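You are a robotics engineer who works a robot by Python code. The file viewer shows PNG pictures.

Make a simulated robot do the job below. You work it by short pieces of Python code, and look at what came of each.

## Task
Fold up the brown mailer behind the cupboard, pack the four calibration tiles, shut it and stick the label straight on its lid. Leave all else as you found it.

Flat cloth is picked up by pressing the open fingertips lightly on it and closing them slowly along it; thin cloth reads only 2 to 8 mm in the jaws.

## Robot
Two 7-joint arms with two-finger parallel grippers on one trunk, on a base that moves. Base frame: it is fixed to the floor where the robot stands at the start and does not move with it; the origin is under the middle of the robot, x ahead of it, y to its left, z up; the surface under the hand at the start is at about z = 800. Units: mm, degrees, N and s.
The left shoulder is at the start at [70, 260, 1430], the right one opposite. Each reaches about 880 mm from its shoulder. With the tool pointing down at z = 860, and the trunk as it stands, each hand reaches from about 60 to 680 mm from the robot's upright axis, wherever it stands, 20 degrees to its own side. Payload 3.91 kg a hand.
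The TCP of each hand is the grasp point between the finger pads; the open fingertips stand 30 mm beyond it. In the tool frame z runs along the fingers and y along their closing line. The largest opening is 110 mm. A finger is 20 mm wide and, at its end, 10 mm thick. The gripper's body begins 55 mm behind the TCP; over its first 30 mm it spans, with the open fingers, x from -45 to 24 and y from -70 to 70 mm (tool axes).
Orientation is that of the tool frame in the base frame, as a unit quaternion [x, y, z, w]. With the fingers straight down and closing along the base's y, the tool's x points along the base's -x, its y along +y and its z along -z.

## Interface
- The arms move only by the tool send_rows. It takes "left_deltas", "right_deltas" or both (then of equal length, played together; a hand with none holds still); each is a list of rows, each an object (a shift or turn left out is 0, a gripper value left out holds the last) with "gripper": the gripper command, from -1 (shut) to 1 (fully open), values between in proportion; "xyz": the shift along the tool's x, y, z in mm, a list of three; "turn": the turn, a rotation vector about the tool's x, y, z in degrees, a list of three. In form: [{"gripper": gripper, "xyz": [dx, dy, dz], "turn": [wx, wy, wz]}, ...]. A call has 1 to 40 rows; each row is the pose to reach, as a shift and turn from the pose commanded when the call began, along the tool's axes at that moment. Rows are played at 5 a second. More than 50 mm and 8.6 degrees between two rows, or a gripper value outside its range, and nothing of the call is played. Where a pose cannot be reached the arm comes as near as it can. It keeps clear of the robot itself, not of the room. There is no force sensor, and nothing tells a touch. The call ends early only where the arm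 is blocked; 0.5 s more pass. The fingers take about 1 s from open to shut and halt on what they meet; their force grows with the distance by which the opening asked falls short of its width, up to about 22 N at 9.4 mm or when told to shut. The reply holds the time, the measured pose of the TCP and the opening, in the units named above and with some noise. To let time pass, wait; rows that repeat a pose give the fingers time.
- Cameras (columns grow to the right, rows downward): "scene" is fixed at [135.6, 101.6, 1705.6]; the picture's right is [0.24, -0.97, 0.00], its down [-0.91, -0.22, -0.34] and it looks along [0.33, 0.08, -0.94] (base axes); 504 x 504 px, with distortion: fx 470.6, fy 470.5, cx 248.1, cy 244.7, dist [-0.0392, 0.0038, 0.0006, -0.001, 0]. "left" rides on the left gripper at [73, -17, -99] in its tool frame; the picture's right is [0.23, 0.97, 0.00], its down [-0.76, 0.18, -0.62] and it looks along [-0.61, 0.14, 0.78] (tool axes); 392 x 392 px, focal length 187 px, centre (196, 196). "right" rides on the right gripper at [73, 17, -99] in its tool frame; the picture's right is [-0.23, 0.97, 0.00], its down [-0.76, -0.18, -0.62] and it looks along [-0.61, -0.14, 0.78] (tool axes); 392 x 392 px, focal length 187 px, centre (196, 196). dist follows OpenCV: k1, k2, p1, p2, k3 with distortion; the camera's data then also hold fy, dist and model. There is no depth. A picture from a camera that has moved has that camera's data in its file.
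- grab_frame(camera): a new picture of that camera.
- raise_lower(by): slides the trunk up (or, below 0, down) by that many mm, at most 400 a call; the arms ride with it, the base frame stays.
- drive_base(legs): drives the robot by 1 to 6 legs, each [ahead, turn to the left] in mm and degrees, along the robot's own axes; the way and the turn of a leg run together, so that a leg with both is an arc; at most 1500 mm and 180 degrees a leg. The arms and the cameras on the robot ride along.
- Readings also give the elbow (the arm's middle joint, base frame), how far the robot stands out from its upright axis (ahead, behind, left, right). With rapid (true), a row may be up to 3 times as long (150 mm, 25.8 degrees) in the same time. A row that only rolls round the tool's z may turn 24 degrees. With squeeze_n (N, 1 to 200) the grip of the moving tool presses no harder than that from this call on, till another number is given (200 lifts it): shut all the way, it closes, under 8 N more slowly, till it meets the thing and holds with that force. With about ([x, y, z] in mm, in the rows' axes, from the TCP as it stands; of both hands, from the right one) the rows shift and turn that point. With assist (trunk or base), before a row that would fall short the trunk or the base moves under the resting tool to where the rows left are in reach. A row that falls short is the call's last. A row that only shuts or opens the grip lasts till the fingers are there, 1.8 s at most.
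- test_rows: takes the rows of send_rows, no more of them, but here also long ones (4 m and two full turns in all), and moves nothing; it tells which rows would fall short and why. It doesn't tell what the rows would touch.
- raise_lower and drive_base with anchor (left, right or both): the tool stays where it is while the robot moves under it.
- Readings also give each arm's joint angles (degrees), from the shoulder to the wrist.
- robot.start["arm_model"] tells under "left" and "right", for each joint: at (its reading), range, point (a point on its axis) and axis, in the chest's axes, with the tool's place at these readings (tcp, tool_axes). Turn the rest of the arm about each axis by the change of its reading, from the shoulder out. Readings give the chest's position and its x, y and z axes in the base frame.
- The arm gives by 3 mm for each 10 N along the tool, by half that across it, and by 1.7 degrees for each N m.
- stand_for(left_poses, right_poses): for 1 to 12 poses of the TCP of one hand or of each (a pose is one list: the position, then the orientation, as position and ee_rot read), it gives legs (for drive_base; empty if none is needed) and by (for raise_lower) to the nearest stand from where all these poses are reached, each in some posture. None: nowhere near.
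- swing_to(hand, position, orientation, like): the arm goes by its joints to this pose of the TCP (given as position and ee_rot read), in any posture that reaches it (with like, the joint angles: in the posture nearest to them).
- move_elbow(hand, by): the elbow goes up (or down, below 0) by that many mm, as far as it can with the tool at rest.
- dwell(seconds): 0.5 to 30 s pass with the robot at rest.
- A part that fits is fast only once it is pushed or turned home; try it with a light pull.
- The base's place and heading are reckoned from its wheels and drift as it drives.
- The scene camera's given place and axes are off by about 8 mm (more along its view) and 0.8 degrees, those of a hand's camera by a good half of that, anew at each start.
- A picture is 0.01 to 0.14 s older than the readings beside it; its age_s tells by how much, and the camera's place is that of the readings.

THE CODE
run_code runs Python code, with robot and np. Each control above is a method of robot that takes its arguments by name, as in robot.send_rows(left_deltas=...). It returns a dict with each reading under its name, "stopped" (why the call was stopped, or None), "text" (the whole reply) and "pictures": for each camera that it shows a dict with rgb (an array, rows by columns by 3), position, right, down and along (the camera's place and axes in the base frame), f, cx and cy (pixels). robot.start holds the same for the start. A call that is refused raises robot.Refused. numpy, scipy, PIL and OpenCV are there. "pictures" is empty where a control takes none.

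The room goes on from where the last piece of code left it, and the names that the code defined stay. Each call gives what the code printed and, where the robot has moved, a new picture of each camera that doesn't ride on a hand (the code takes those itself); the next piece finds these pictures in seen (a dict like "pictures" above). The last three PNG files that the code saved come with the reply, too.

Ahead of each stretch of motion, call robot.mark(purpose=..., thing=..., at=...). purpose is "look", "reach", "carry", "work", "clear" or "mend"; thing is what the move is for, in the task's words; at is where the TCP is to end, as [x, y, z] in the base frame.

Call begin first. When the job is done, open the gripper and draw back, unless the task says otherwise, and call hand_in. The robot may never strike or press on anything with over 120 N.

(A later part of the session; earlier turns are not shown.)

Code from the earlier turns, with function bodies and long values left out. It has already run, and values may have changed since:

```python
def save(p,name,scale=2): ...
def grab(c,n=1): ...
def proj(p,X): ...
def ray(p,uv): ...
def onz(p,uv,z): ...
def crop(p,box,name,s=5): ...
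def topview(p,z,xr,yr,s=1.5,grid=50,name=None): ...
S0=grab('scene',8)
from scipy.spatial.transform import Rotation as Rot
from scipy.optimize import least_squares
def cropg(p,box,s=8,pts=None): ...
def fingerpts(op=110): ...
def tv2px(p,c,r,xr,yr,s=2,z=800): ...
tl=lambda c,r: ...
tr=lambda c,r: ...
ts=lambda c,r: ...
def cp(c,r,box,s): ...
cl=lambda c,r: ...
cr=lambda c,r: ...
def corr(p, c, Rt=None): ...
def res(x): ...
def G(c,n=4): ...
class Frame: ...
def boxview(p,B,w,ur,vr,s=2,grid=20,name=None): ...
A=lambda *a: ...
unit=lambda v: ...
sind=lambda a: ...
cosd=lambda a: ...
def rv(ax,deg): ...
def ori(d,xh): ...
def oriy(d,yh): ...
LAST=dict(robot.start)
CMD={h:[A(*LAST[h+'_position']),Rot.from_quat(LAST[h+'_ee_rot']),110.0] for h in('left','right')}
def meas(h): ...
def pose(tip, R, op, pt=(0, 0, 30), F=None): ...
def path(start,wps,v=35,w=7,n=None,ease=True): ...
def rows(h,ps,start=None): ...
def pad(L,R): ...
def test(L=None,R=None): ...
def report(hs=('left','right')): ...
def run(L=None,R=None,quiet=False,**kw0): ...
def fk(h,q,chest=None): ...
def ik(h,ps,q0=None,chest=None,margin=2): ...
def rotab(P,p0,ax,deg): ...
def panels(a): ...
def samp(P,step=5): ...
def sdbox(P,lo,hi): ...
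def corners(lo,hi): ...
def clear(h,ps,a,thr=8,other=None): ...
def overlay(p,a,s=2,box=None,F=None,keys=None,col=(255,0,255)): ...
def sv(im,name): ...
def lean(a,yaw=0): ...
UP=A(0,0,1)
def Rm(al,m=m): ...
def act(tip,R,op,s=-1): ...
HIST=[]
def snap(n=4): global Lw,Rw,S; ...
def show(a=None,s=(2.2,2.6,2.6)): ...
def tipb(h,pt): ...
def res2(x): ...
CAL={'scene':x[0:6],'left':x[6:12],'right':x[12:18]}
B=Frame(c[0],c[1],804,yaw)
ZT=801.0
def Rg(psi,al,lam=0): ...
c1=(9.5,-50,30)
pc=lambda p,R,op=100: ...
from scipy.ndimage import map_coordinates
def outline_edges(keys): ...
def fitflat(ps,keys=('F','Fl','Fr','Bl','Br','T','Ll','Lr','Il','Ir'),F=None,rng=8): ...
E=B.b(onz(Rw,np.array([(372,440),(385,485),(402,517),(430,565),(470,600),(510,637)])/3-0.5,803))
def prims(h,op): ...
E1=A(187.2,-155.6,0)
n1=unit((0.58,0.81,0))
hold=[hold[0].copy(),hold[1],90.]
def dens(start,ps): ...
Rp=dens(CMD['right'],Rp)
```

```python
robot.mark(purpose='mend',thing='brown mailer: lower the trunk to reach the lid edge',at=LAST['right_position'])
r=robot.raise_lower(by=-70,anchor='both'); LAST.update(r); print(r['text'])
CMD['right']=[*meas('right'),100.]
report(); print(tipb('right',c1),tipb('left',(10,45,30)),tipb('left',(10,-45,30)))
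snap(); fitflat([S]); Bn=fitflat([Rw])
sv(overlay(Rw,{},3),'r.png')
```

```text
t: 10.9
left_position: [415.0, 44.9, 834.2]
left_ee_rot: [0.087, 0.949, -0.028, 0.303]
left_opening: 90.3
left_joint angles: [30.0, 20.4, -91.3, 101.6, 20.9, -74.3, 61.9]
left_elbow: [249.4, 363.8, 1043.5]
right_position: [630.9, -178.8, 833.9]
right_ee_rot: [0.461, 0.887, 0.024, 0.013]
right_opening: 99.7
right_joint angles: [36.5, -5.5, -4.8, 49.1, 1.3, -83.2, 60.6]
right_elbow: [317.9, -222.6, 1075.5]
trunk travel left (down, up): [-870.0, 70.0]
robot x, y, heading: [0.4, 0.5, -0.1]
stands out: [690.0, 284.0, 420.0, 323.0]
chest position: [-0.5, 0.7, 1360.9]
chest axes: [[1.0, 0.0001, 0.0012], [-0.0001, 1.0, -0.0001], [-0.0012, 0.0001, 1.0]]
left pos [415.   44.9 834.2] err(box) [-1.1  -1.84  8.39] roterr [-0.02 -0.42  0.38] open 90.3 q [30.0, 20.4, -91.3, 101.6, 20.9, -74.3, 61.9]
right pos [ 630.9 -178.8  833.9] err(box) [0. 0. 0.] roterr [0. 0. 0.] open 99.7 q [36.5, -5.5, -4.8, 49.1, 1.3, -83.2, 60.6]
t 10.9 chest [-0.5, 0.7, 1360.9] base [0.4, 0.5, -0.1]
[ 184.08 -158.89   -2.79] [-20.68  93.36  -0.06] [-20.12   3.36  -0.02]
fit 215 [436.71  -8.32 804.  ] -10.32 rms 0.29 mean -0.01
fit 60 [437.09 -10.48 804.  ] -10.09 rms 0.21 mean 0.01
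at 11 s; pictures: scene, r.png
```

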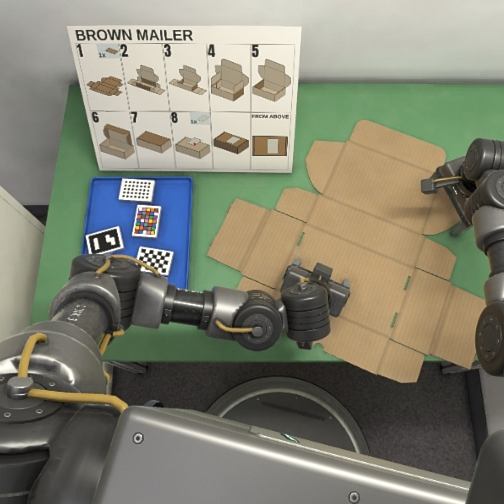

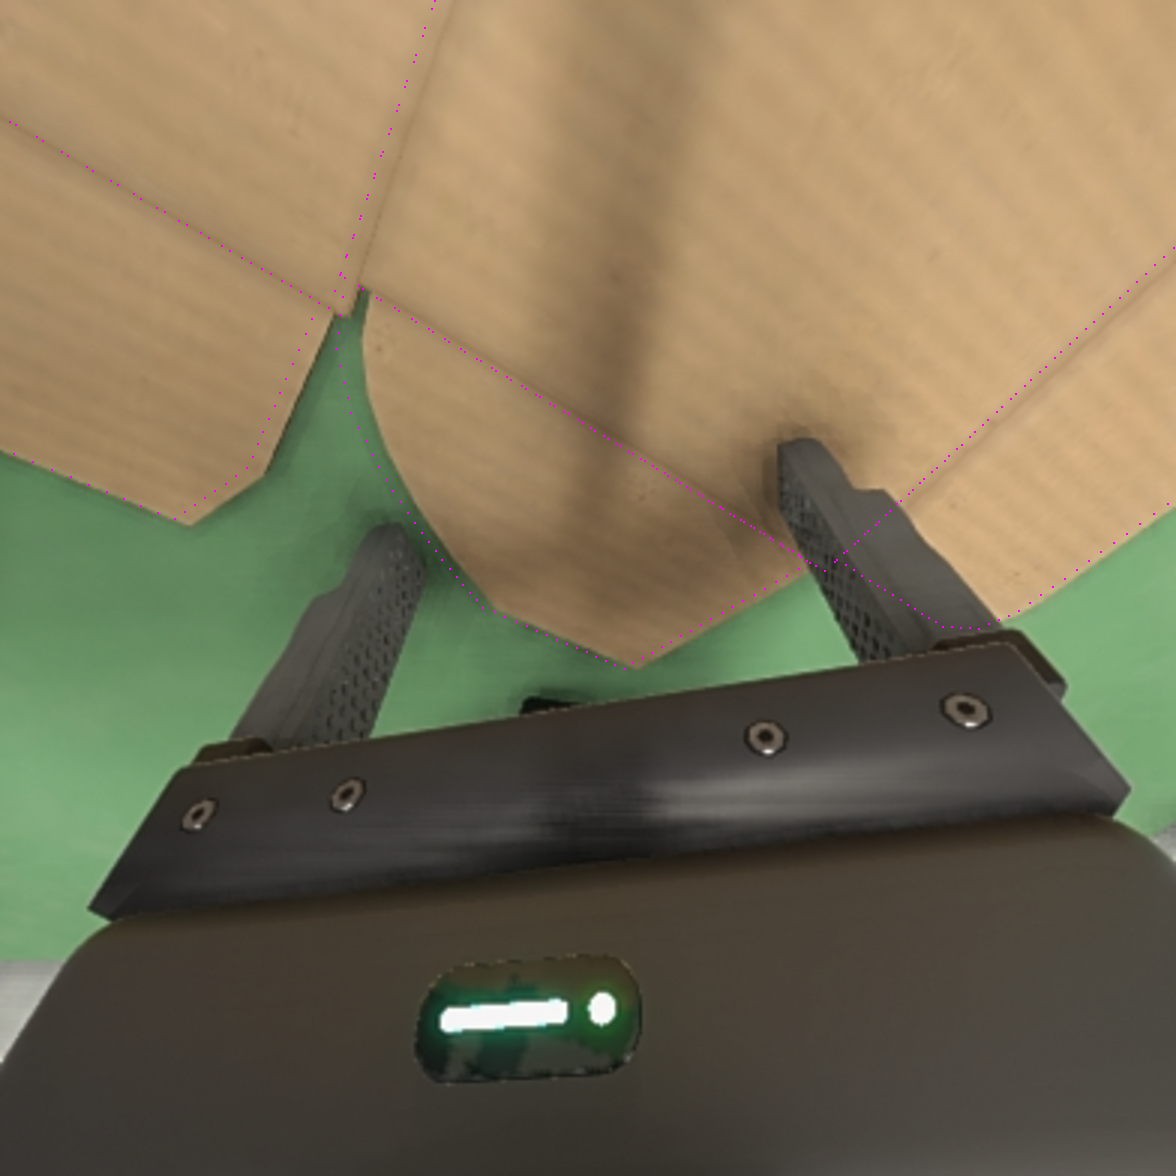

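```python
Rp=[pc(E1+n1*1+UP*-3.0,Rg(46,3)),pc(E1+n1*5.5+UP*-3.0,Rg(46,3)),pc(E1+n1*9+UP*-3.0,Rg(46,3)),
    pc(E1+n1*10+UP*-1.5,Rg(46,3.5)),pc(E1+n1*10.7+UP*1.5,Rg(46,5,1)),pc(E1+n1*11.4+UP*5,Rg(46,7.5,3)),pc(E1+n1*12+UP*8.5,Rg(46,10,5))]
Rp=dens(CMD['right'],Rp); t_=test(R=Rp)
if 'every row' in t_['text']:
    robot.mark(purpose='work',thing='brown mailer: lift the lid edge off the table',at=[float(a) for a in Rp[-1][0]])
    run(R=Rp); print(tipb('right',c1))
    snap(); sv(overlay(Rw,{},3),'r.png'); sv(overlay(Lw,None,8,(0,140,130,240)),'l.png'); sv(overlay(S,{},5,(300,100,504,330)),'s.png')
```

```text
TEST: every row is in reach
left pos [415.7  45.9 833.3] err(box) [-0.6  -0.73  7.49] roterr [-0.01 -0.53  0.74] open 90.4 q [30.2, 20.3, -91.6, 101.5, 21.4, -74.5, 62.1]
right pos [ 641.6 -172.3  849.3] err(box) [-0.21  0.66 -0.45] roterr [-0.05 -0.05  0.08] open 99.7 q [36.2, -7.6, 5.8, 52.3, -2.4, -83.0, 56.9]
t 12.8 chest [-0.3, 0.6, 1360.9] base [0.4, 0.5, -0.1]
[ 194.04 -145.27    8.03]
at 13 s; pictures: scene, r.png, l.png, s.png
```

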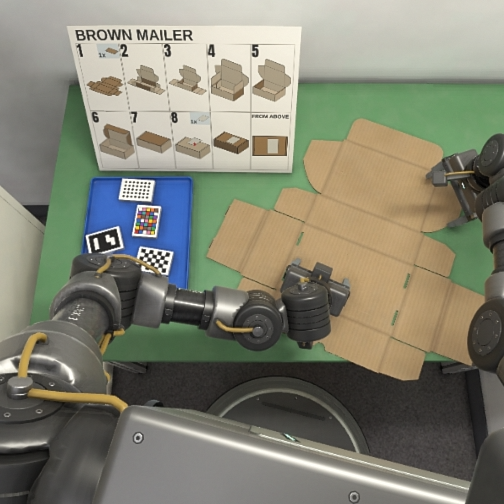

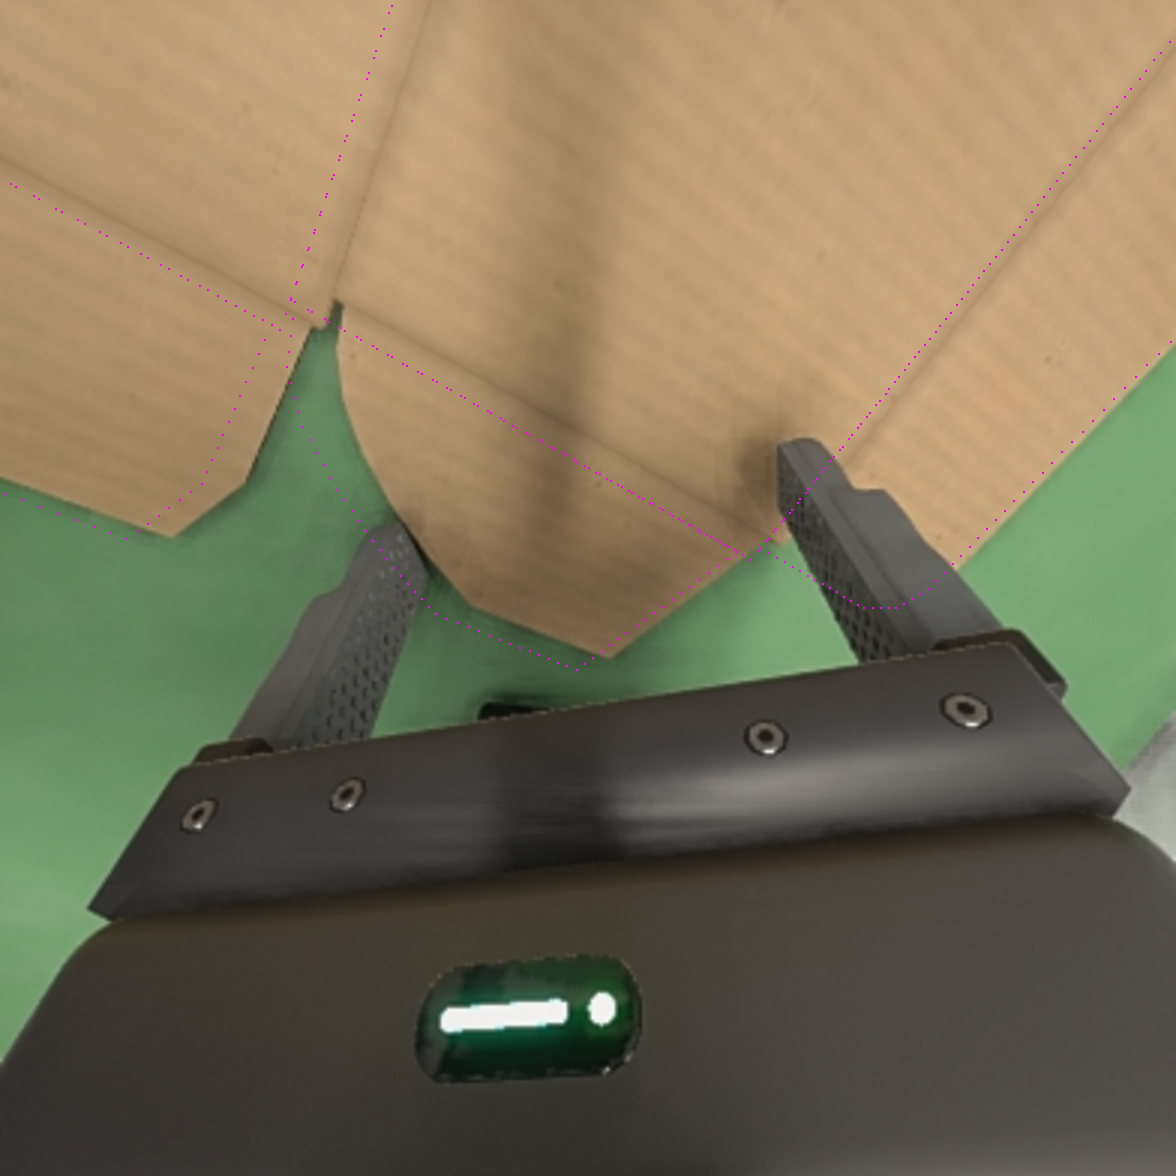

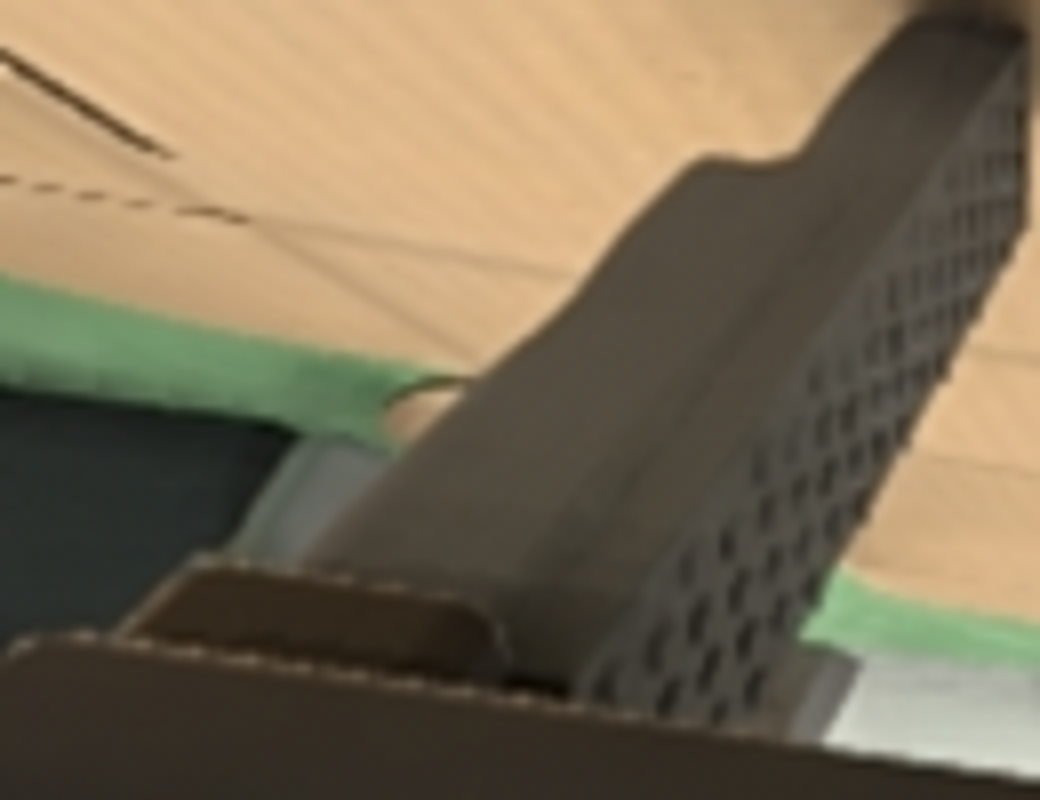

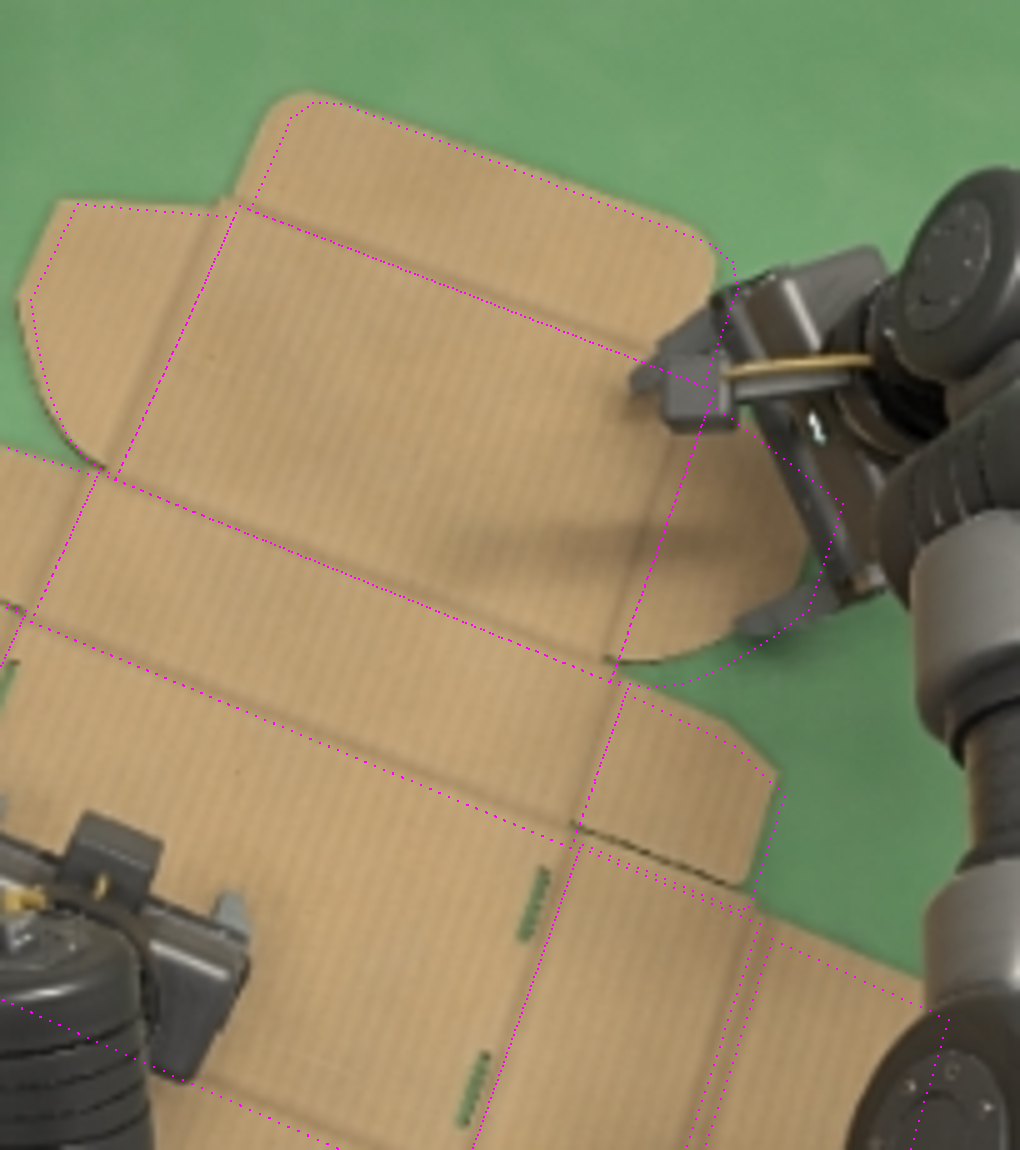

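```python
Bs=fitflat([S],rng=14); Bs=fitflat([S],F=Bs); Br=fitflat([Rw],F=Bs)
B=Frame(Bs.o[0]-0.2,Bs.o[1]-0.6,803.7,Bs.yaw+0.05)
TE=B.b(onz(S,np.array([(170,360.3),(320,360.6)]),ZT)); print(TE)
te=lambda v:TE[0,0]+(v-TE[0,1])*(TE[1,0]-TE[0,0])/(TE[1,1]-TE[0,1]); print([round(te(v),1) for v in(-80,-90,-100,-117,-190,-275)])
print(tipb('left',(10,45,30)),tipb('left',(10,-45,30)))
boxview(S,B,-3,(-200,0),(-300,50),3.5,name='a.png');
hold2=pose((15,50,-5),lean(5),90,(10,0,30))
def arcF(th,r): return A(-76.5-r*cosd(th),0,-1.5+r*sind(th))+1.5*A(-sind(th),0,-cosd(th))
def pf(p,al=40,v=-102,op=0): return pose(p+A(0,v,0),lean(al),op,(-10,0,30))
seq=[pf(A(-168,0,10),38),pf(A(-160,0,-12)),pf(A(-146,0,-12)),pf(A(-144,0,2))]+[pf(arcF(th,r),al) for th,r,al in[(15,63,40),(30,59,39),(45,57,37),(60,57,35),(75,57,33),(90,57,31),(105,57,29),(120,57,27)]]
q=None
for ps,th in zip(seq,[0,0,0,10,22,35,47,60,75,90,105,120]):
    q,e=ik('right',ps,q); print(th,q,round(e,1),fk('right',q)[2][3].round(),clear('right',ps,{'F':th},other=hold2))
print(ik('left',hold2),clear('left',hold2,{'F':135}))
```

```text
fit 208 [438.92  -7.59 804.  ] -9.27 rms 0.48 mean -0.04
fit 217 [438.94  -7.58 804.  ] -9.26 rms 0.32 mean -0.02
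fit 68 [437.09 -10.1  804.  ] -8.49 rms 0.76 mean 0.06
[[-283.89  249.47   -2.7 ]
 [-172.79  -10.03   -2.7 ]]
[np.float64(-142.8), np.float64(-138.5), np.float64(-134.3), np.float64(-127.0), np.float64(-95.7), np.float64(-59.3)]
[-21.39  94.54  -0.63] [-22.82   4.55  -0.62]
0 [  26.19   15.36 -104.5   112.63  -40.5  -110.92  151.71] 0.0 [ 227. -331. 1023.] ['f+/table 0', 'f-/table 0']
0 [  29.23   13.06 -109.99  106.95  -41.82 -108.35  158.8 ] 0.0 [ 244. -317. 1028.] ['f+/table -22', 'f-/table -22', 'k+/table -1', 'k-/table -1']
0 [  30.5    13.65 -109.21  106.76  -42.11 -106.67  158.32] 0.0 [ 251. -320. 1033.] ['f+/table -22', 'f+/F 2', 'f-/table -22', 'f-/F 2', 'f-/Fr 7', 'k+/table -1', 'k-/table -1']
10 [  29.63   14.91 -106.58  109.7   -41.44 -108.42  154.83] 0.0 [ 246. -328. 1032.] ['f+/table -8', 'f+/F 1', 'f-/table -8', 'f-/F 1', 'f-/Fr 6']
22 [  29.29   16.02 -104.22  111.93  -40.85 -109.2   151.73] 0.0 [ 245. -335. 1033.] ['f+/table 3', 'f+/F 2', 'f-/table 3', 'f-/F 2', 'f-/Fr 6']
35 [  28.55   17.78 -100.13  114.86  -39.5  -109.01  146.27] 0.0 [ 241. -346. 1034.] ['f+/F 2', 'f-/F 2', 'f-/Fr 6']
47 [  27.15   19.73  -94.8   117.51  -37.28 -107.65  138.99] 0.0 [ 235. -358. 1034.] ['f+/F 2', 'f-/F 2', 'f-/Fr 6']
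60 [  25.34   21.33  -89.14  119.49  -34.52 -106.08  131.04] 0.0 [ 226. -368. 1032.] ['f+/F 2', 'f-/F 3', 'f-/Fr 6']
75 [  23.21   22.48  -83.18  120.47  -31.48 -104.1   122.71] 0.0 [ 215. -376. 1030.] ['f+/F 2', 'f-/F 3', 'f-/Fr 6']
90 [  20.72   23.03  -76.97  120.41  -28.45 -101.89  114.24] 0.0 [ 203. -380. 1027.] ['f+/F 2', 'f-/F 3', 'f-/Fr 6']
105 [ 17.95  22.85 -70.63 119.39 -25.82 -99.6  106.01] 0.0 [ 190. -380. 1022.] ['f+/F 2', 'f-/F 3', 'f-/Fr 6']
120 [ 15.12  21.93 -64.39 117.53 -23.94 -97.34  98.49] 0.0 [ 177. -375. 1016.] ['f+/F 2', 'f-/F 3', 'f-/Fr 6']
(array([ 14.3 ,  -6.38, -31.91,  82.74,   4.19, -93.65,  19.1 ]), np.float64(0.006113503079722278)) ['f+/table -2', 'f+/base -2', 'f-/table -2', 'f-/base -2']
at 13 s; pictures: a.png
```

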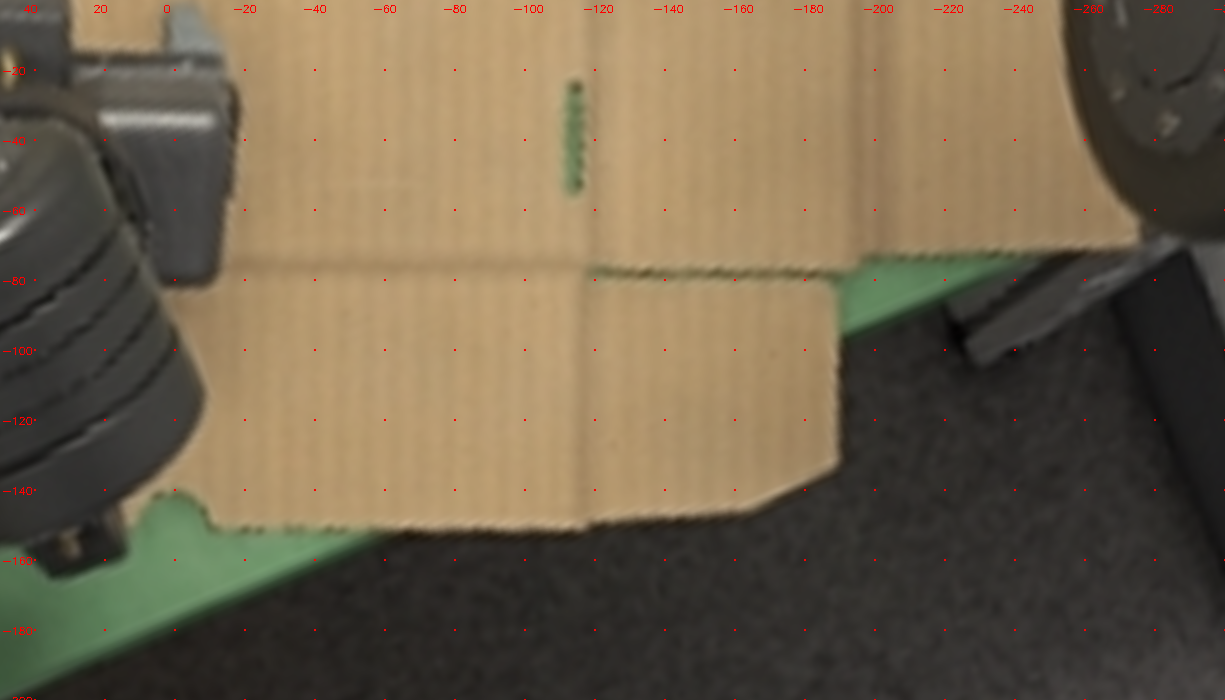

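```python
Br=fitflat([Rw],keys=('Br','T'),F=B); fitflat([Rw],keys=('Lr',),F=B)
sv(np.hstack([overlay(Rw,{},4,(50,80,290,240),F=B),]),'r.png')
sv(overlay(Rw,{'B':3,'Lr':4},4,(50,80,290,240),F=B),'r2.png')
ims=[overlay(corr(h[0]['left'],CAL['left']),None,7,(20,160,110,220)) for h in HIST[-3:]]+[overlay(corr(h[0]['left'],CAL['left']),None,7,(170,180,260,240)) for h in HIST[-3:]]
sv(np.vstack([np.hstack([ims[i],ims[i+3]]) for i in range(3)]),'l.png')
```

```text
fit 38 [436.74  -9.8  803.7 ] -8.02 rms 0.48 mean 0.02
fit 29 [440.08  -6.9  803.7 ] -9.47 rms 0.12 mean 0.0
at 13 s; pictures: r.png, r2.png, l.png
```

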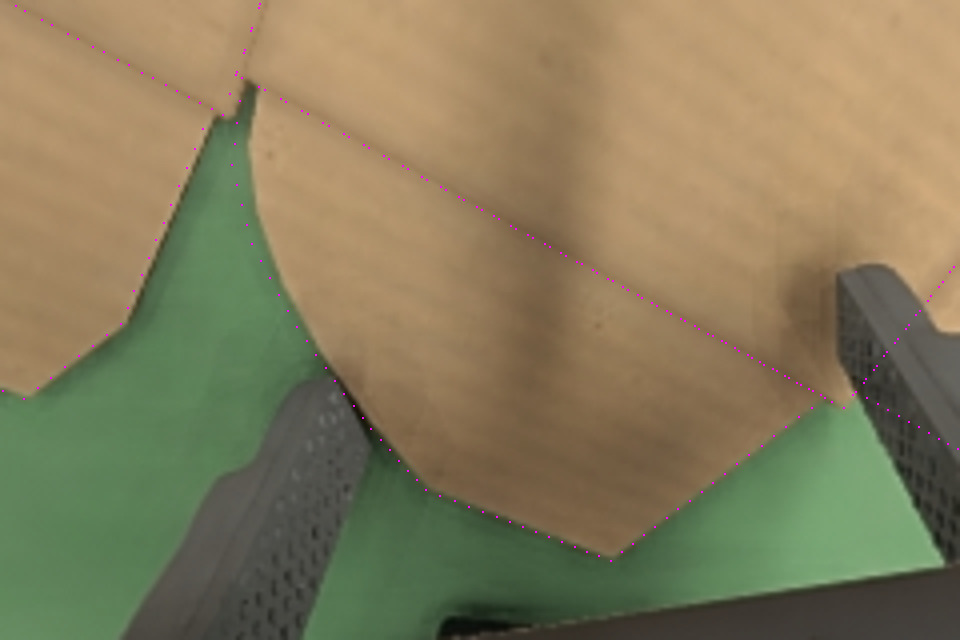

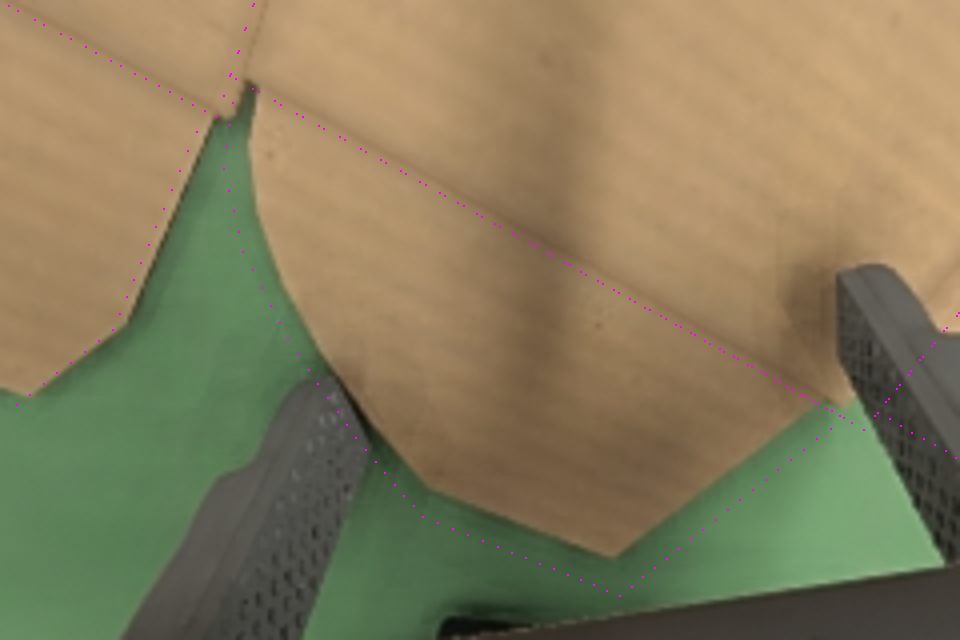

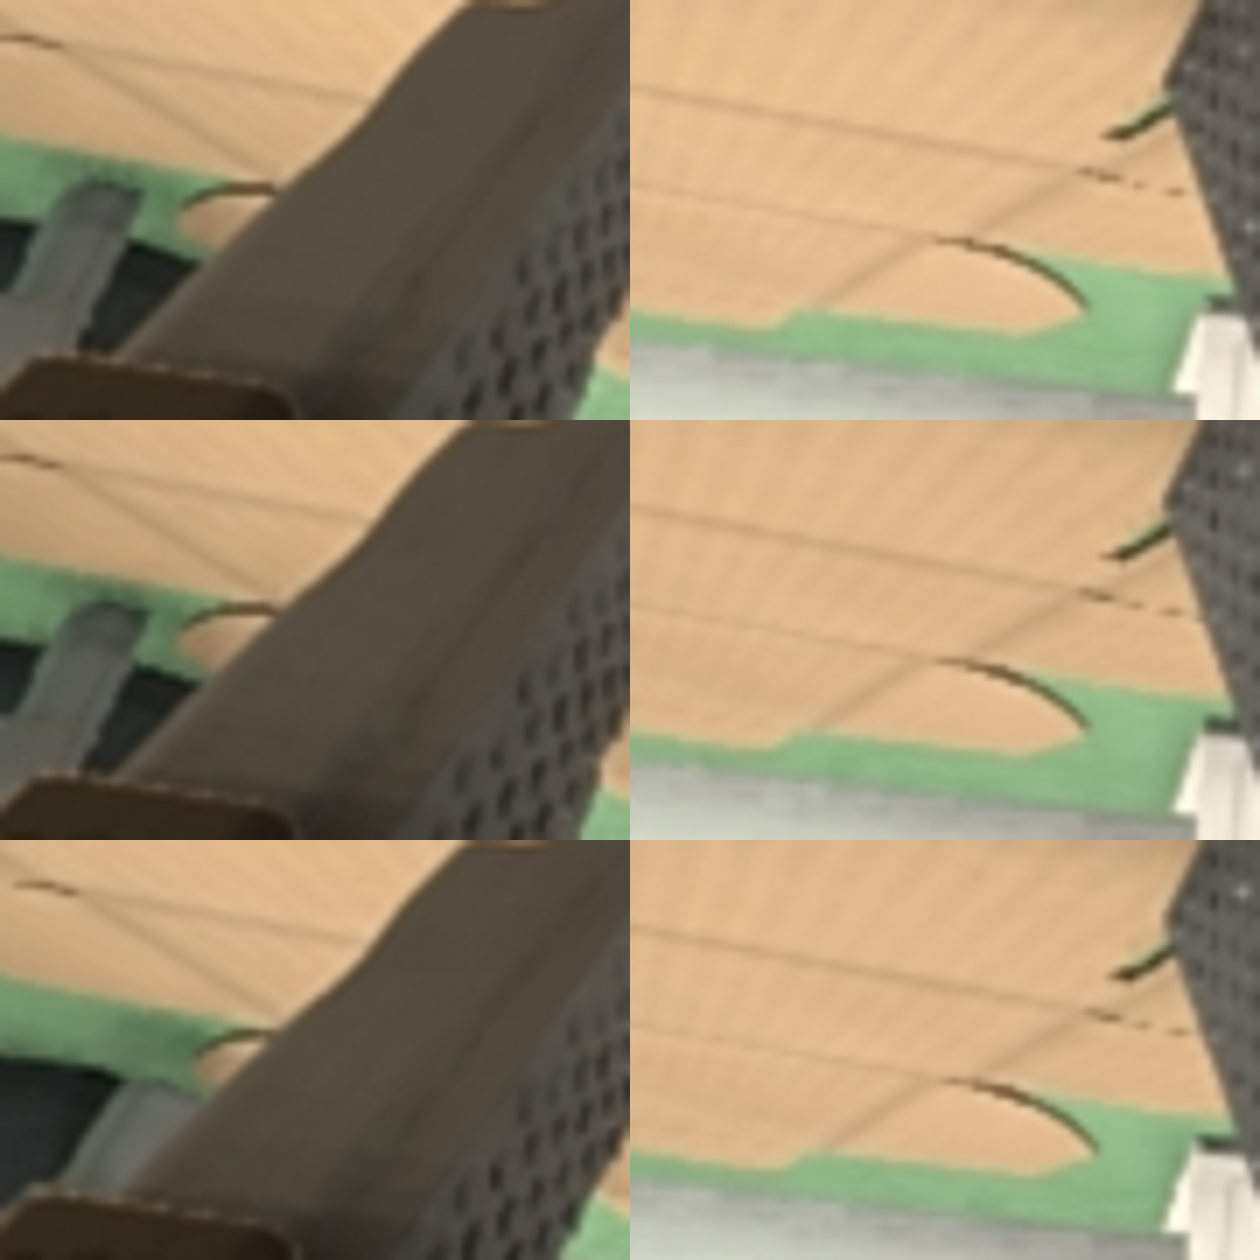

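```python
def tilt(al,psi,roll=0):
    # tool leans by al toward heading psi; closing axis stays near v (rolled by roll about the tool)
    return rv((-sind(psi),cosd(psi),0),-al)*ori((0,0,-1),(-1,0,0))*rv((0,0,1),roll)
def chain(h,ps,st=None,other=None,every=1,thr=8,q=None):
    for i,p_ in enumerate(ps):
        q,e=ik(h,p_,q)
        if i%every==0 or i==len(ps)-1: print(i,q.round(),round(e,1),fk(h,q)[2][3].round(),clear(h,p_,(st[i] if isinstance(st,list) else st) or {},thr=thr,other=(other[min(i,len(other)-1)] if isinstance(other,list) and isinstance(other[0],list) else other)))
    return q
for al,psi in[(35,0),(40,30),(45,45)]:
    Rf=tilt(al,psi); print(al,psi,Rf.apply([0,0,1]))
    ps=[pose(A(-146,-100,-12),Rf,0,(-10,0,30)),pose(A(-43,-100,47),Rf,0,(-10,0,30))]
    pp=path(CMD['right'],[pose(A(60,-150,70),tilt(al/2,psi),50),pose(A(-160,-105,25),Rf,0,(-10,0,30))]+ps)
    chain('right',pp,every=6,thr=-99); test(R=pp)
```

```text
35 0 [ 0.57  0.   -0.82]
0 [ 33.  -7.   4.  59.  -4. -86.  56.] 0.0 [ 300. -213. 1063.] []
6 [ 13.  -2. -10.  99. -16. -99.  47.] 0.0 [ 183. -242.  999.] []
12 [   8.   23.  -61.  124.  -41. -102.  113.] 0.0 [ 137. -383. 1008.] []
18 [  25.   17.  -90.  107.  -59. -101.  156.] 0.0 [ 227. -338. 1024.] []
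21 [  20.   20.  -68.  114.  -55. -100.  132.] 0.0 [ 206. -361. 1022.] []
TEST: every row is in reach
40 30 [ 0.56  0.32 -0.77]
0 [ 33.  -8.   5.  60.  -4. -86.  55.] 0.0 [ 298. -212. 1062.] []
6 [ 10.  -9.   2. 101. -20. -96.  38.] 0.0 [ 165. -202.  998.] []
12 [-10.  18. -62. 128.  70. -67.  -1.] 0.1 [  22. -353.  996.] []
18 [ -9.  23. -69. 112.  48. -48.  33.] 0.0 [  26. -383. 1004.] []
21 [ -1.  25. -64. 119.  42. -61.  35.] 0.0 [  77. -395. 1006.] []
TEST: right hand would fall short: row 15, 16, 17, 18, 19, 20, 21, 22 (row 15: joint 3, 7 at its end (1 is at the shoulder); short by 9.0 mm and 1.0 degrees; another posture of the arm reaches the last pose; with assist the robot looks for a place from which the rows are in reach)
45 45 [ 0.5   0.5  -0.71]
0 [ 33.  -8.   5.  60.  -4. -86.  55.] 0.0 [ 298. -211. 1062.] []
6 [ 10. -15.  12. 101. -22. -96.  31.] 0.0 [ 165. -170. 1005.] []
12 [-19. -21. -13. 129.  82. -86. -74.] 22.3 [ -18. -118. 1020.] []
18 [-16. -21. -11. 119.  82. -90. -75.] 76.6 [  -1. -119. 1016.] []
21 [ -9. -21.  -9. 121.  82. -91. -74.] 47.2 [  42. -119. 1009.] []
TEST: right hand would fall short: row 12, 13, 14, 15, 16, 17, 18, 19, 20, 21, 22 (row 12: the arm would meet the robot's body; short by 46.0 mm and 3.0 degrees; another posture of the arm reaches the last pose; with assist the robot looks for a place from which the rows are in reach)
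at 13 s; pictures: scene
```

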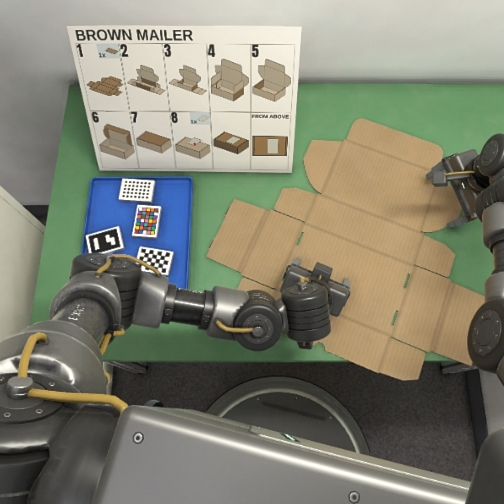

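```python
RH2=lean(0,-30); hold2=pose((24,15,-5.5),RH2,110)
Lp=path(CMD['left'],[pose((-20,49,7),lean(33),90,(10,0,30)),pose((10,25,14),lean(12,-20),105),pose((24,15,7),RH2,110),hold2],v=20,w=6)
app=[pf(A(-170,0,28),34,-104),pf(A(-165,0,-8),35,-103),pf(A(-156,0,-13),35,-103),pf(A(-146,0,-13),35,-103)]
Rp=path(CMD['right'],[pose((170,-135,45),rv((0,0,1),-35)*lean(8),85),pose((-20,-130,70),lean(20,-10),30)]+app[:2],v=36)+app[2:]
Lp=path(CMD['left'],[pose((-20,49,7),lean(33),90,(10,0,30)),pose((10,25,14),lean(12,-20),105),pose((24,15,7),RH2,110),hold2],n=len(Rp)-3)
print(len(Lp),len(Rp))
chain('right',Rp,other=Lp,every=2); chain('left',Lp,every=3)
sweep=[pf(A(-143.5,0,-3),35,-103)]+[pf(arcF(th,r),al,v) for th,r,al,v in[(8,64,35,-101),(18,61,35,-96),(30,59,35,-89),(43,57,35,-82),(56,57,35,-76),(69,57,35,-72),(82,57,35,-70),(95,57,35,-70),(108,57,35,-70),(120,57,35,-70)]]
chain('right',sweep,[{'F':t} for t in[8,18,27,37,46,56,69,82,95,108,120]],other=hold2,every=2)
print(clear('left',hold2,{'F':135}))
t_=test(Lp,Rp+sweep)
```

```text
16 19
0 [ 34.  -7.   1.  58.  -2. -86.  58.] 0.0 [ 305. -215. 1067.] []
2 [ 29.  -4. -11.  69.  -2. -93.  61.] 0.0 [ 280. -229. 1047.] []
4 [ 23.   0. -20.  83.  -3. -99.  62.] 0.0 [ 242. -250. 1023.] []
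6 [  14.    5.  -27.  101.   -6. -103.   63.] 0.0 [ 186. -276. 1000.] []
8 [   7.   11.  -37.  115.  -10. -104.   69.] 0.0 [ 140. -316.  992.] ['body/other 20']
10 [   7.   20.  -54.  123.  -19. -104.   91.] 0.0 [ 135. -365. 1002.] []
12 [  13.   21.  -76.  124.  -35. -109.  123.] 0.0 [ 162. -370. 1010.] []
14 [  18.   19.  -90.  119.  -44. -111.  142.] 0.0 [ 186. -351. 1011.] []
16 [  24.   16.  -99.  110.  -48. -106.  155.] 0.0 [ 217. -335. 1019.] ['f+/table -17', 'f-/table -17', 'k+/table 6', 'k-/table 6']
18 [  26.   16.  -99.  109.  -49. -103.  155.] 0.0 [ 230. -337. 1026.] ['f+/table -22', 'f+/F 2', 'f-/table -22', 'f-/F 2', 'f-/Fr 6', 'k+/table 1', 'k-/table 1']
0 [ 27.  20. -85. 102.  17. -76.  60.] 0.0 [ 239.  360. 1036.] ['f+/table 7', 'f+/base 6', 'f-/table 7', 'f-/base 8']
3 [ 16.  15. -61. 102.  -0. -79.  49.] 0.0 [ 187.  329. 1006.] []
6 [  9.   3. -40.  98. -15. -84.  34.] 0.0 [154. 263. 991.] []
9 [ 10.  -6. -28.  91. -22. -91.  21.] 0.0 [161. 207. 997.] []
12 [ 15. -11. -25.  81. -24. -96.  15.] 0.0 [ 194.  177. 1012.] []
15 [ 18. -12. -25.  74. -25. -96.  13.] 0.0 [ 210.  172. 1020.] ['f+/table -3', 'f+/base -4', 'f-/table -3', 'f-/base 2']
0 [  31.   17. -107.  112.  -32. -103.  145.] 0.0 [ 252. -342. 1039.] ['f+/table -12', 'f+/F 1', 'f-/table -12', 'f-/F 1', 'f-/Fr 5']
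2 [  30.   18. -102.  114.  -30. -105.  139.] 0.0 [ 246. -347. 1037.] ['f+/table 7', 'f+/F 3', 'f-/table 7', 'f-/F 3']
4 [  28.   18.  -96.  116.  -28. -106.  132.] 0.0 [ 242. -345. 1034.] ['f+/F 2', 'f-/F 2']
6 [  28.   18.  -91.  117.  -27. -106.  125.] 0.0 [ 241. -344. 1033.] ['f+/F 2', 'f-/F 2']
8 [  28.   18.  -87.  116.  -26. -104.  121.] 0.0 [ 244. -349. 1036.] ['f+/F 2', 'f-/F 3']
10 [  29.   19.  -85.  113.  -26. -100.  119.] 0.0 [ 251. -353. 1041.] ['f+/F 2', 'f-/F 3']
['f+/table -3', 'f+/base -4', 'f-/table -3', 'f-/base 2', 'f-/F 6', 'k-/F 3']
TEST: left hand would fall short: row 12, 13, 14, 15, 16, 17, 18, 19, 20, 21, 22, 23, 24, 25, 26, 27, 28, 29, 30 (row 12: the arm would meet the robot's body; short by 7.0 mm and 3.0 degrees; another posture of the arm reaches the last pose; with assist the robot looks for a place from which the rows are in reach)
at 13 s; pictures: scene
```

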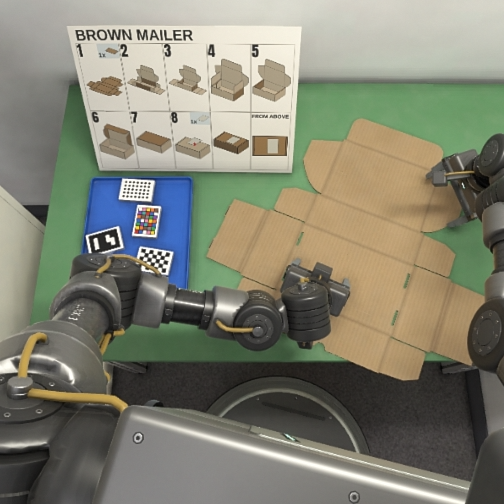

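```python
test(L=Lp); test(R=Rp+sweep)
for (u,v,a,yw) in[(24,30,0,-30),(24,15,8,-30),(28,25,5,-35)]:
    h2=pose((u,v,-5.5),lean(a,yw),110)
    Lq=path(CMD['left'],[pose((-20,49,7),lean(33),90,(10,0,30)),pose((10,v+10,14),lean(14,-20),105),pose((u,v,7),lean(a,yw),110),h2],n=len(Rp)-3)
    print(u,v,a,yw); test(Lq,Rp+sweep)
```

```text
TEST: left hand would fall short: row 12, 13, 14, 15, 16 (row 12: the arm would meet the robot's body; short by 7.0 mm and 3.0 degrees; another posture of the arm reaches the last pose; with assist the robot looks for a place from which the rows are in reach)
TEST: every row is in reach
24 30 0 -30
TEST: left hand would fall short: row 13, 14, 15, 16, 17, 18, 19, 20, 21, 22, 23, 24, 25, 26, 27, 28, 29, 30 (row 13: the arm would meet the robot's body; short by 5.0 mm and 3.0 degrees; another posture of the arm reaches the last pose; with assist the robot looks for a place from which the rows are in reach)
24 15 8 -30
TEST: left hand would fall short: row 14, 15, 16, 17, 18, 19, 20, 21, 22, 23, 24, 25, 26, 27, 28, 29, 30 (row 14: the arm would meet the robot's body; short by 4.0 mm and 3.0 degrees; another posture of the arm reaches the last pose; with assist the robot looks for a place from which the rows are in reach)
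28 25 5 -35
TEST: left hand would fall short: row 13, 14, 15, 16, 17, 18, 19, 20, 21, 22, 23, 24, 25, 26, 27, 28, 29, 30 (row 13: the arm would meet the robot's body; short by 5.0 mm and 3.0 degrees; another posture of the arm reaches the last pose; with assist the robot looks for a place from which the rows are in reach)
at 13 s; pictures: scene
```

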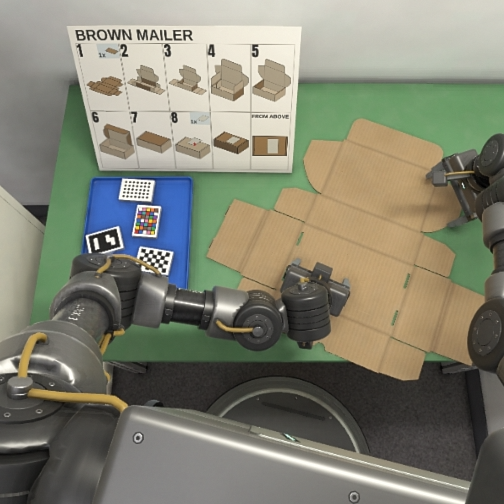

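```python
def tq(L=None,R=None):
    L,R=pad(L,R); n=len(L or R); idx=list(range(n)) if n<=40 else [int(round(i)) for i in np.linspace(0,n-1,40)]
    kw={}
    if L: kw['left_deltas']=rows('left',[L[i] for i in idx])
    if R: kw['right_deltas']=rows('right',[R[i] for i in idx])
    t=robot.test_rows(**kw)['text']; return 'OK' if 'every row' in t else t[t.find('(row'):][:110]
for (u,v,a,yw) in[(24,15,0,0),(24,15,10,0),(24,15,15,-30),(24,15,0,-15),(24,15,0,-60),(24,15,0,-90),(24,50,0,-30),(24,15,0,30)]:
    h2=pose((u,v,-5.5),lean(a,yw),110)
    for n in(12,30):
        Lq=path(CMD['left'],[pose((-20,49,7),lean(33),90,(10,0,30)),pose((u,v,12),lean(a,yw),110),h2],n=n)
        print(u,v,a,yw,len(Lq),tq(Lq))
```

```text
24 15 0 0 12 (row 10: the arm would meet the robot's body; short by 5.0 mm and 5.0 degrees; another posture of the arm reac
24 15 0 0 30 (row 24: the arm would meet the robot's body; short by 4.0 mm and 3.0 degrees; another posture of the arm reac
24 15 10 0 12 OK
24 15 10 0 30 OK
24 15 15 -30 12 OK
24 15 15 -30 30 OK
24 15 0 -15 12 (row 9: the arm would meet the robot's body; short by 3.0 mm and 2.0 degrees; another posture of the arm reach
24 15 0 -15 30 (row 23: the arm would meet the robot's body; short by 4.0 mm and 3.0 degrees; another posture of the arm reac
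24 15 0 -60 12 (row 9: the arm would meet the robot's body; short by 4.0 mm and 6.0 degrees; another posture of the arm reach
24 15 0 -60 30 (row 22: the arm would meet the robot's body; short by 4.0 mm and 5.0 degrees; another posture of the arm reac
24 15 0 -90 15 OK
24 15 0 -90 30 (row 20: the arm would meet the robot's body; short by 2.0 mm and 4.0 degrees; another posture of the arm reac
24 50 0 -30 12 (row 12: the arm would meet the robot's body; short by 16.0 mm and 0.0 degrees; another posture of the arm rea
24 50 0 -30 30 (row 29: the arm would meet the robot's body; short by 7.0 mm and 0.0 degrees; another posture of the arm reac
24 15 0 30 12 (row 10: the arm would meet the robot's body; short by 3.0 mm and 4.0 degrees; another posture of the arm reac
24 15 0 30 30 (row 25: the arm would meet the robot's body; short by 3.0 mm and 4.0 degrees; another posture of the arm reac
at 13 s; pictures: scene
```

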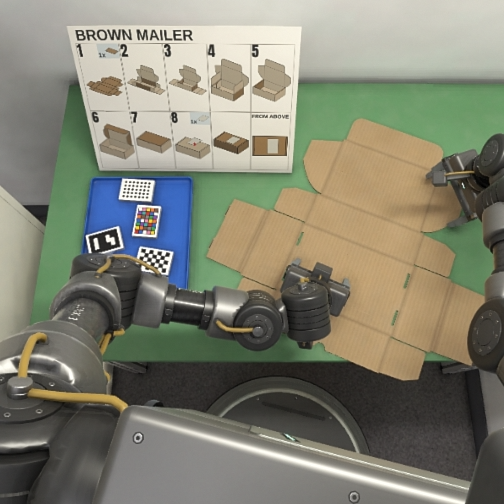

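```python
for (u,v,a,yw) in[(22,20,11,-30),(22,25,12,-35),(22,25,14,-30)]:
    RH2=lean(a,yw); hold2=pose((u,v,-5.5),RH2,105,(10,0,30))
    Lp=path(CMD['left'],[pose((-20,49,7),lean(33),90,(10,0,30)),pose((u-8,v+6,13),lean(a+5,yw+8),105,(10,0,30)),pose((u,v,7),RH2,105,(10,0,30)),hold2],n=len(Rp)-3)
    print(u,v,a,yw,tq(Lp,Rp+sweep),clear('left',hold2,{'F':130}),[clear('right',s_,{},other=hold2) for s_ in sweep[-3:]],[clear('right',r,{},other=l) for r,l in zip(Rp[5:12],Lp[5:12])])
```

```text
22 20 11 -30 OK ['f+/table -3', 'f+/base -3', 'f+/B 6', 'f-/table -3', 'f-/base 1', 'k-/F 5'] [[], [], []] [[], [], [], ['body/other 22'], [], [], []]
22 25 12 -35 OK ['f+/table -3', 'f+/base -2', 'f+/B 3', 'f-/table -3', 'f-/base -3', 'f-/F 3', 'k-/F 1'] [[], [], []] [[], [], [], [], [], [], []]
22 25 14 -30 OK ['f+/table -3', 'f+/base -3', 'f+/B 7', 'f-/table -3', 'f-/base -3', 'f-/F 5', 'k-/F 2'] [[], [], []] [[], [], [], [], [], [], []]
at 13 s; pictures: scene
```

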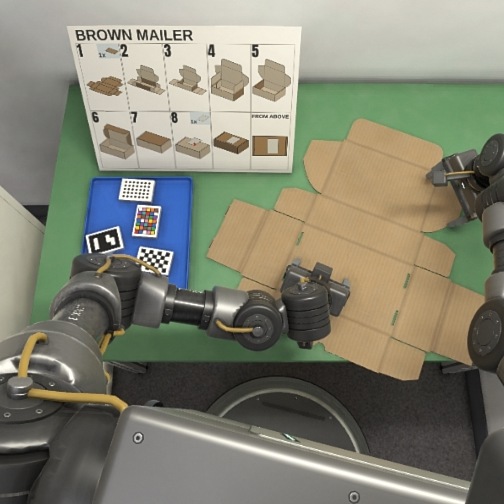

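```python
u,v,a,yw=27,22,11,-28
RH2=lean(a,yw); hold2=pose((u,v,-6),RH2,100,(10,0,30))
Rp=path(CMD['right'],[pose((170,-140,45),rv((0,0,1),-35)*lean(8),85),pose((-20,-145,70),lean(20,-10),30)]+app[:2],v=36)+app[2:3]
Lp=path(CMD['left'],[pose((-20,49,7),lean(33),90,(10,0,30)),pose((u-8,v+6,13),lean(a+5,yw+8),100,(10,0,30)),pose((u,v,7),RH2,100,(10,0,30)),hold2],n=len(Rp)-2)
ok=tq(Lp,Rp+app[3:]+sweep); print(ok,len(Rp))
if ok=='OK':
    robot.mark(purpose='reach',thing='brown mailer: hold the base, finger under the front wall',at=[float(a) for a in Rp[-1][0]])
    run(Lp,Rp); snap(); fitflat([S]); show({})
```

```text
OK 18
left pos [472.2   6.  835. ] err(box) [ 0.15 -0.72  5.94] roterr [-0.05 -0.13 -0.17] open 99.3 q [16.8, -7.4, -23.7, 79.9, -45.2, -86.4, 32.8]
right pos [242.1 -80.1 810.4] err(box) [-1.19  0.53  0.86] roterr [-0.05  0.09  0.18] open 0.0 q [24.5, 16.0, -98.3, 108.8, -49.9, -104.8, 155.6]
t 17.9 chest [-0.8, 0.2, 1359.1] base [0.4, 0.5, -0.1]
fit 297 [439.24  -7.39 803.7 ] -9.32 rms 0.3 mean -0.08
at 18 s; pictures: scene, s.png, l.png, r.png
```

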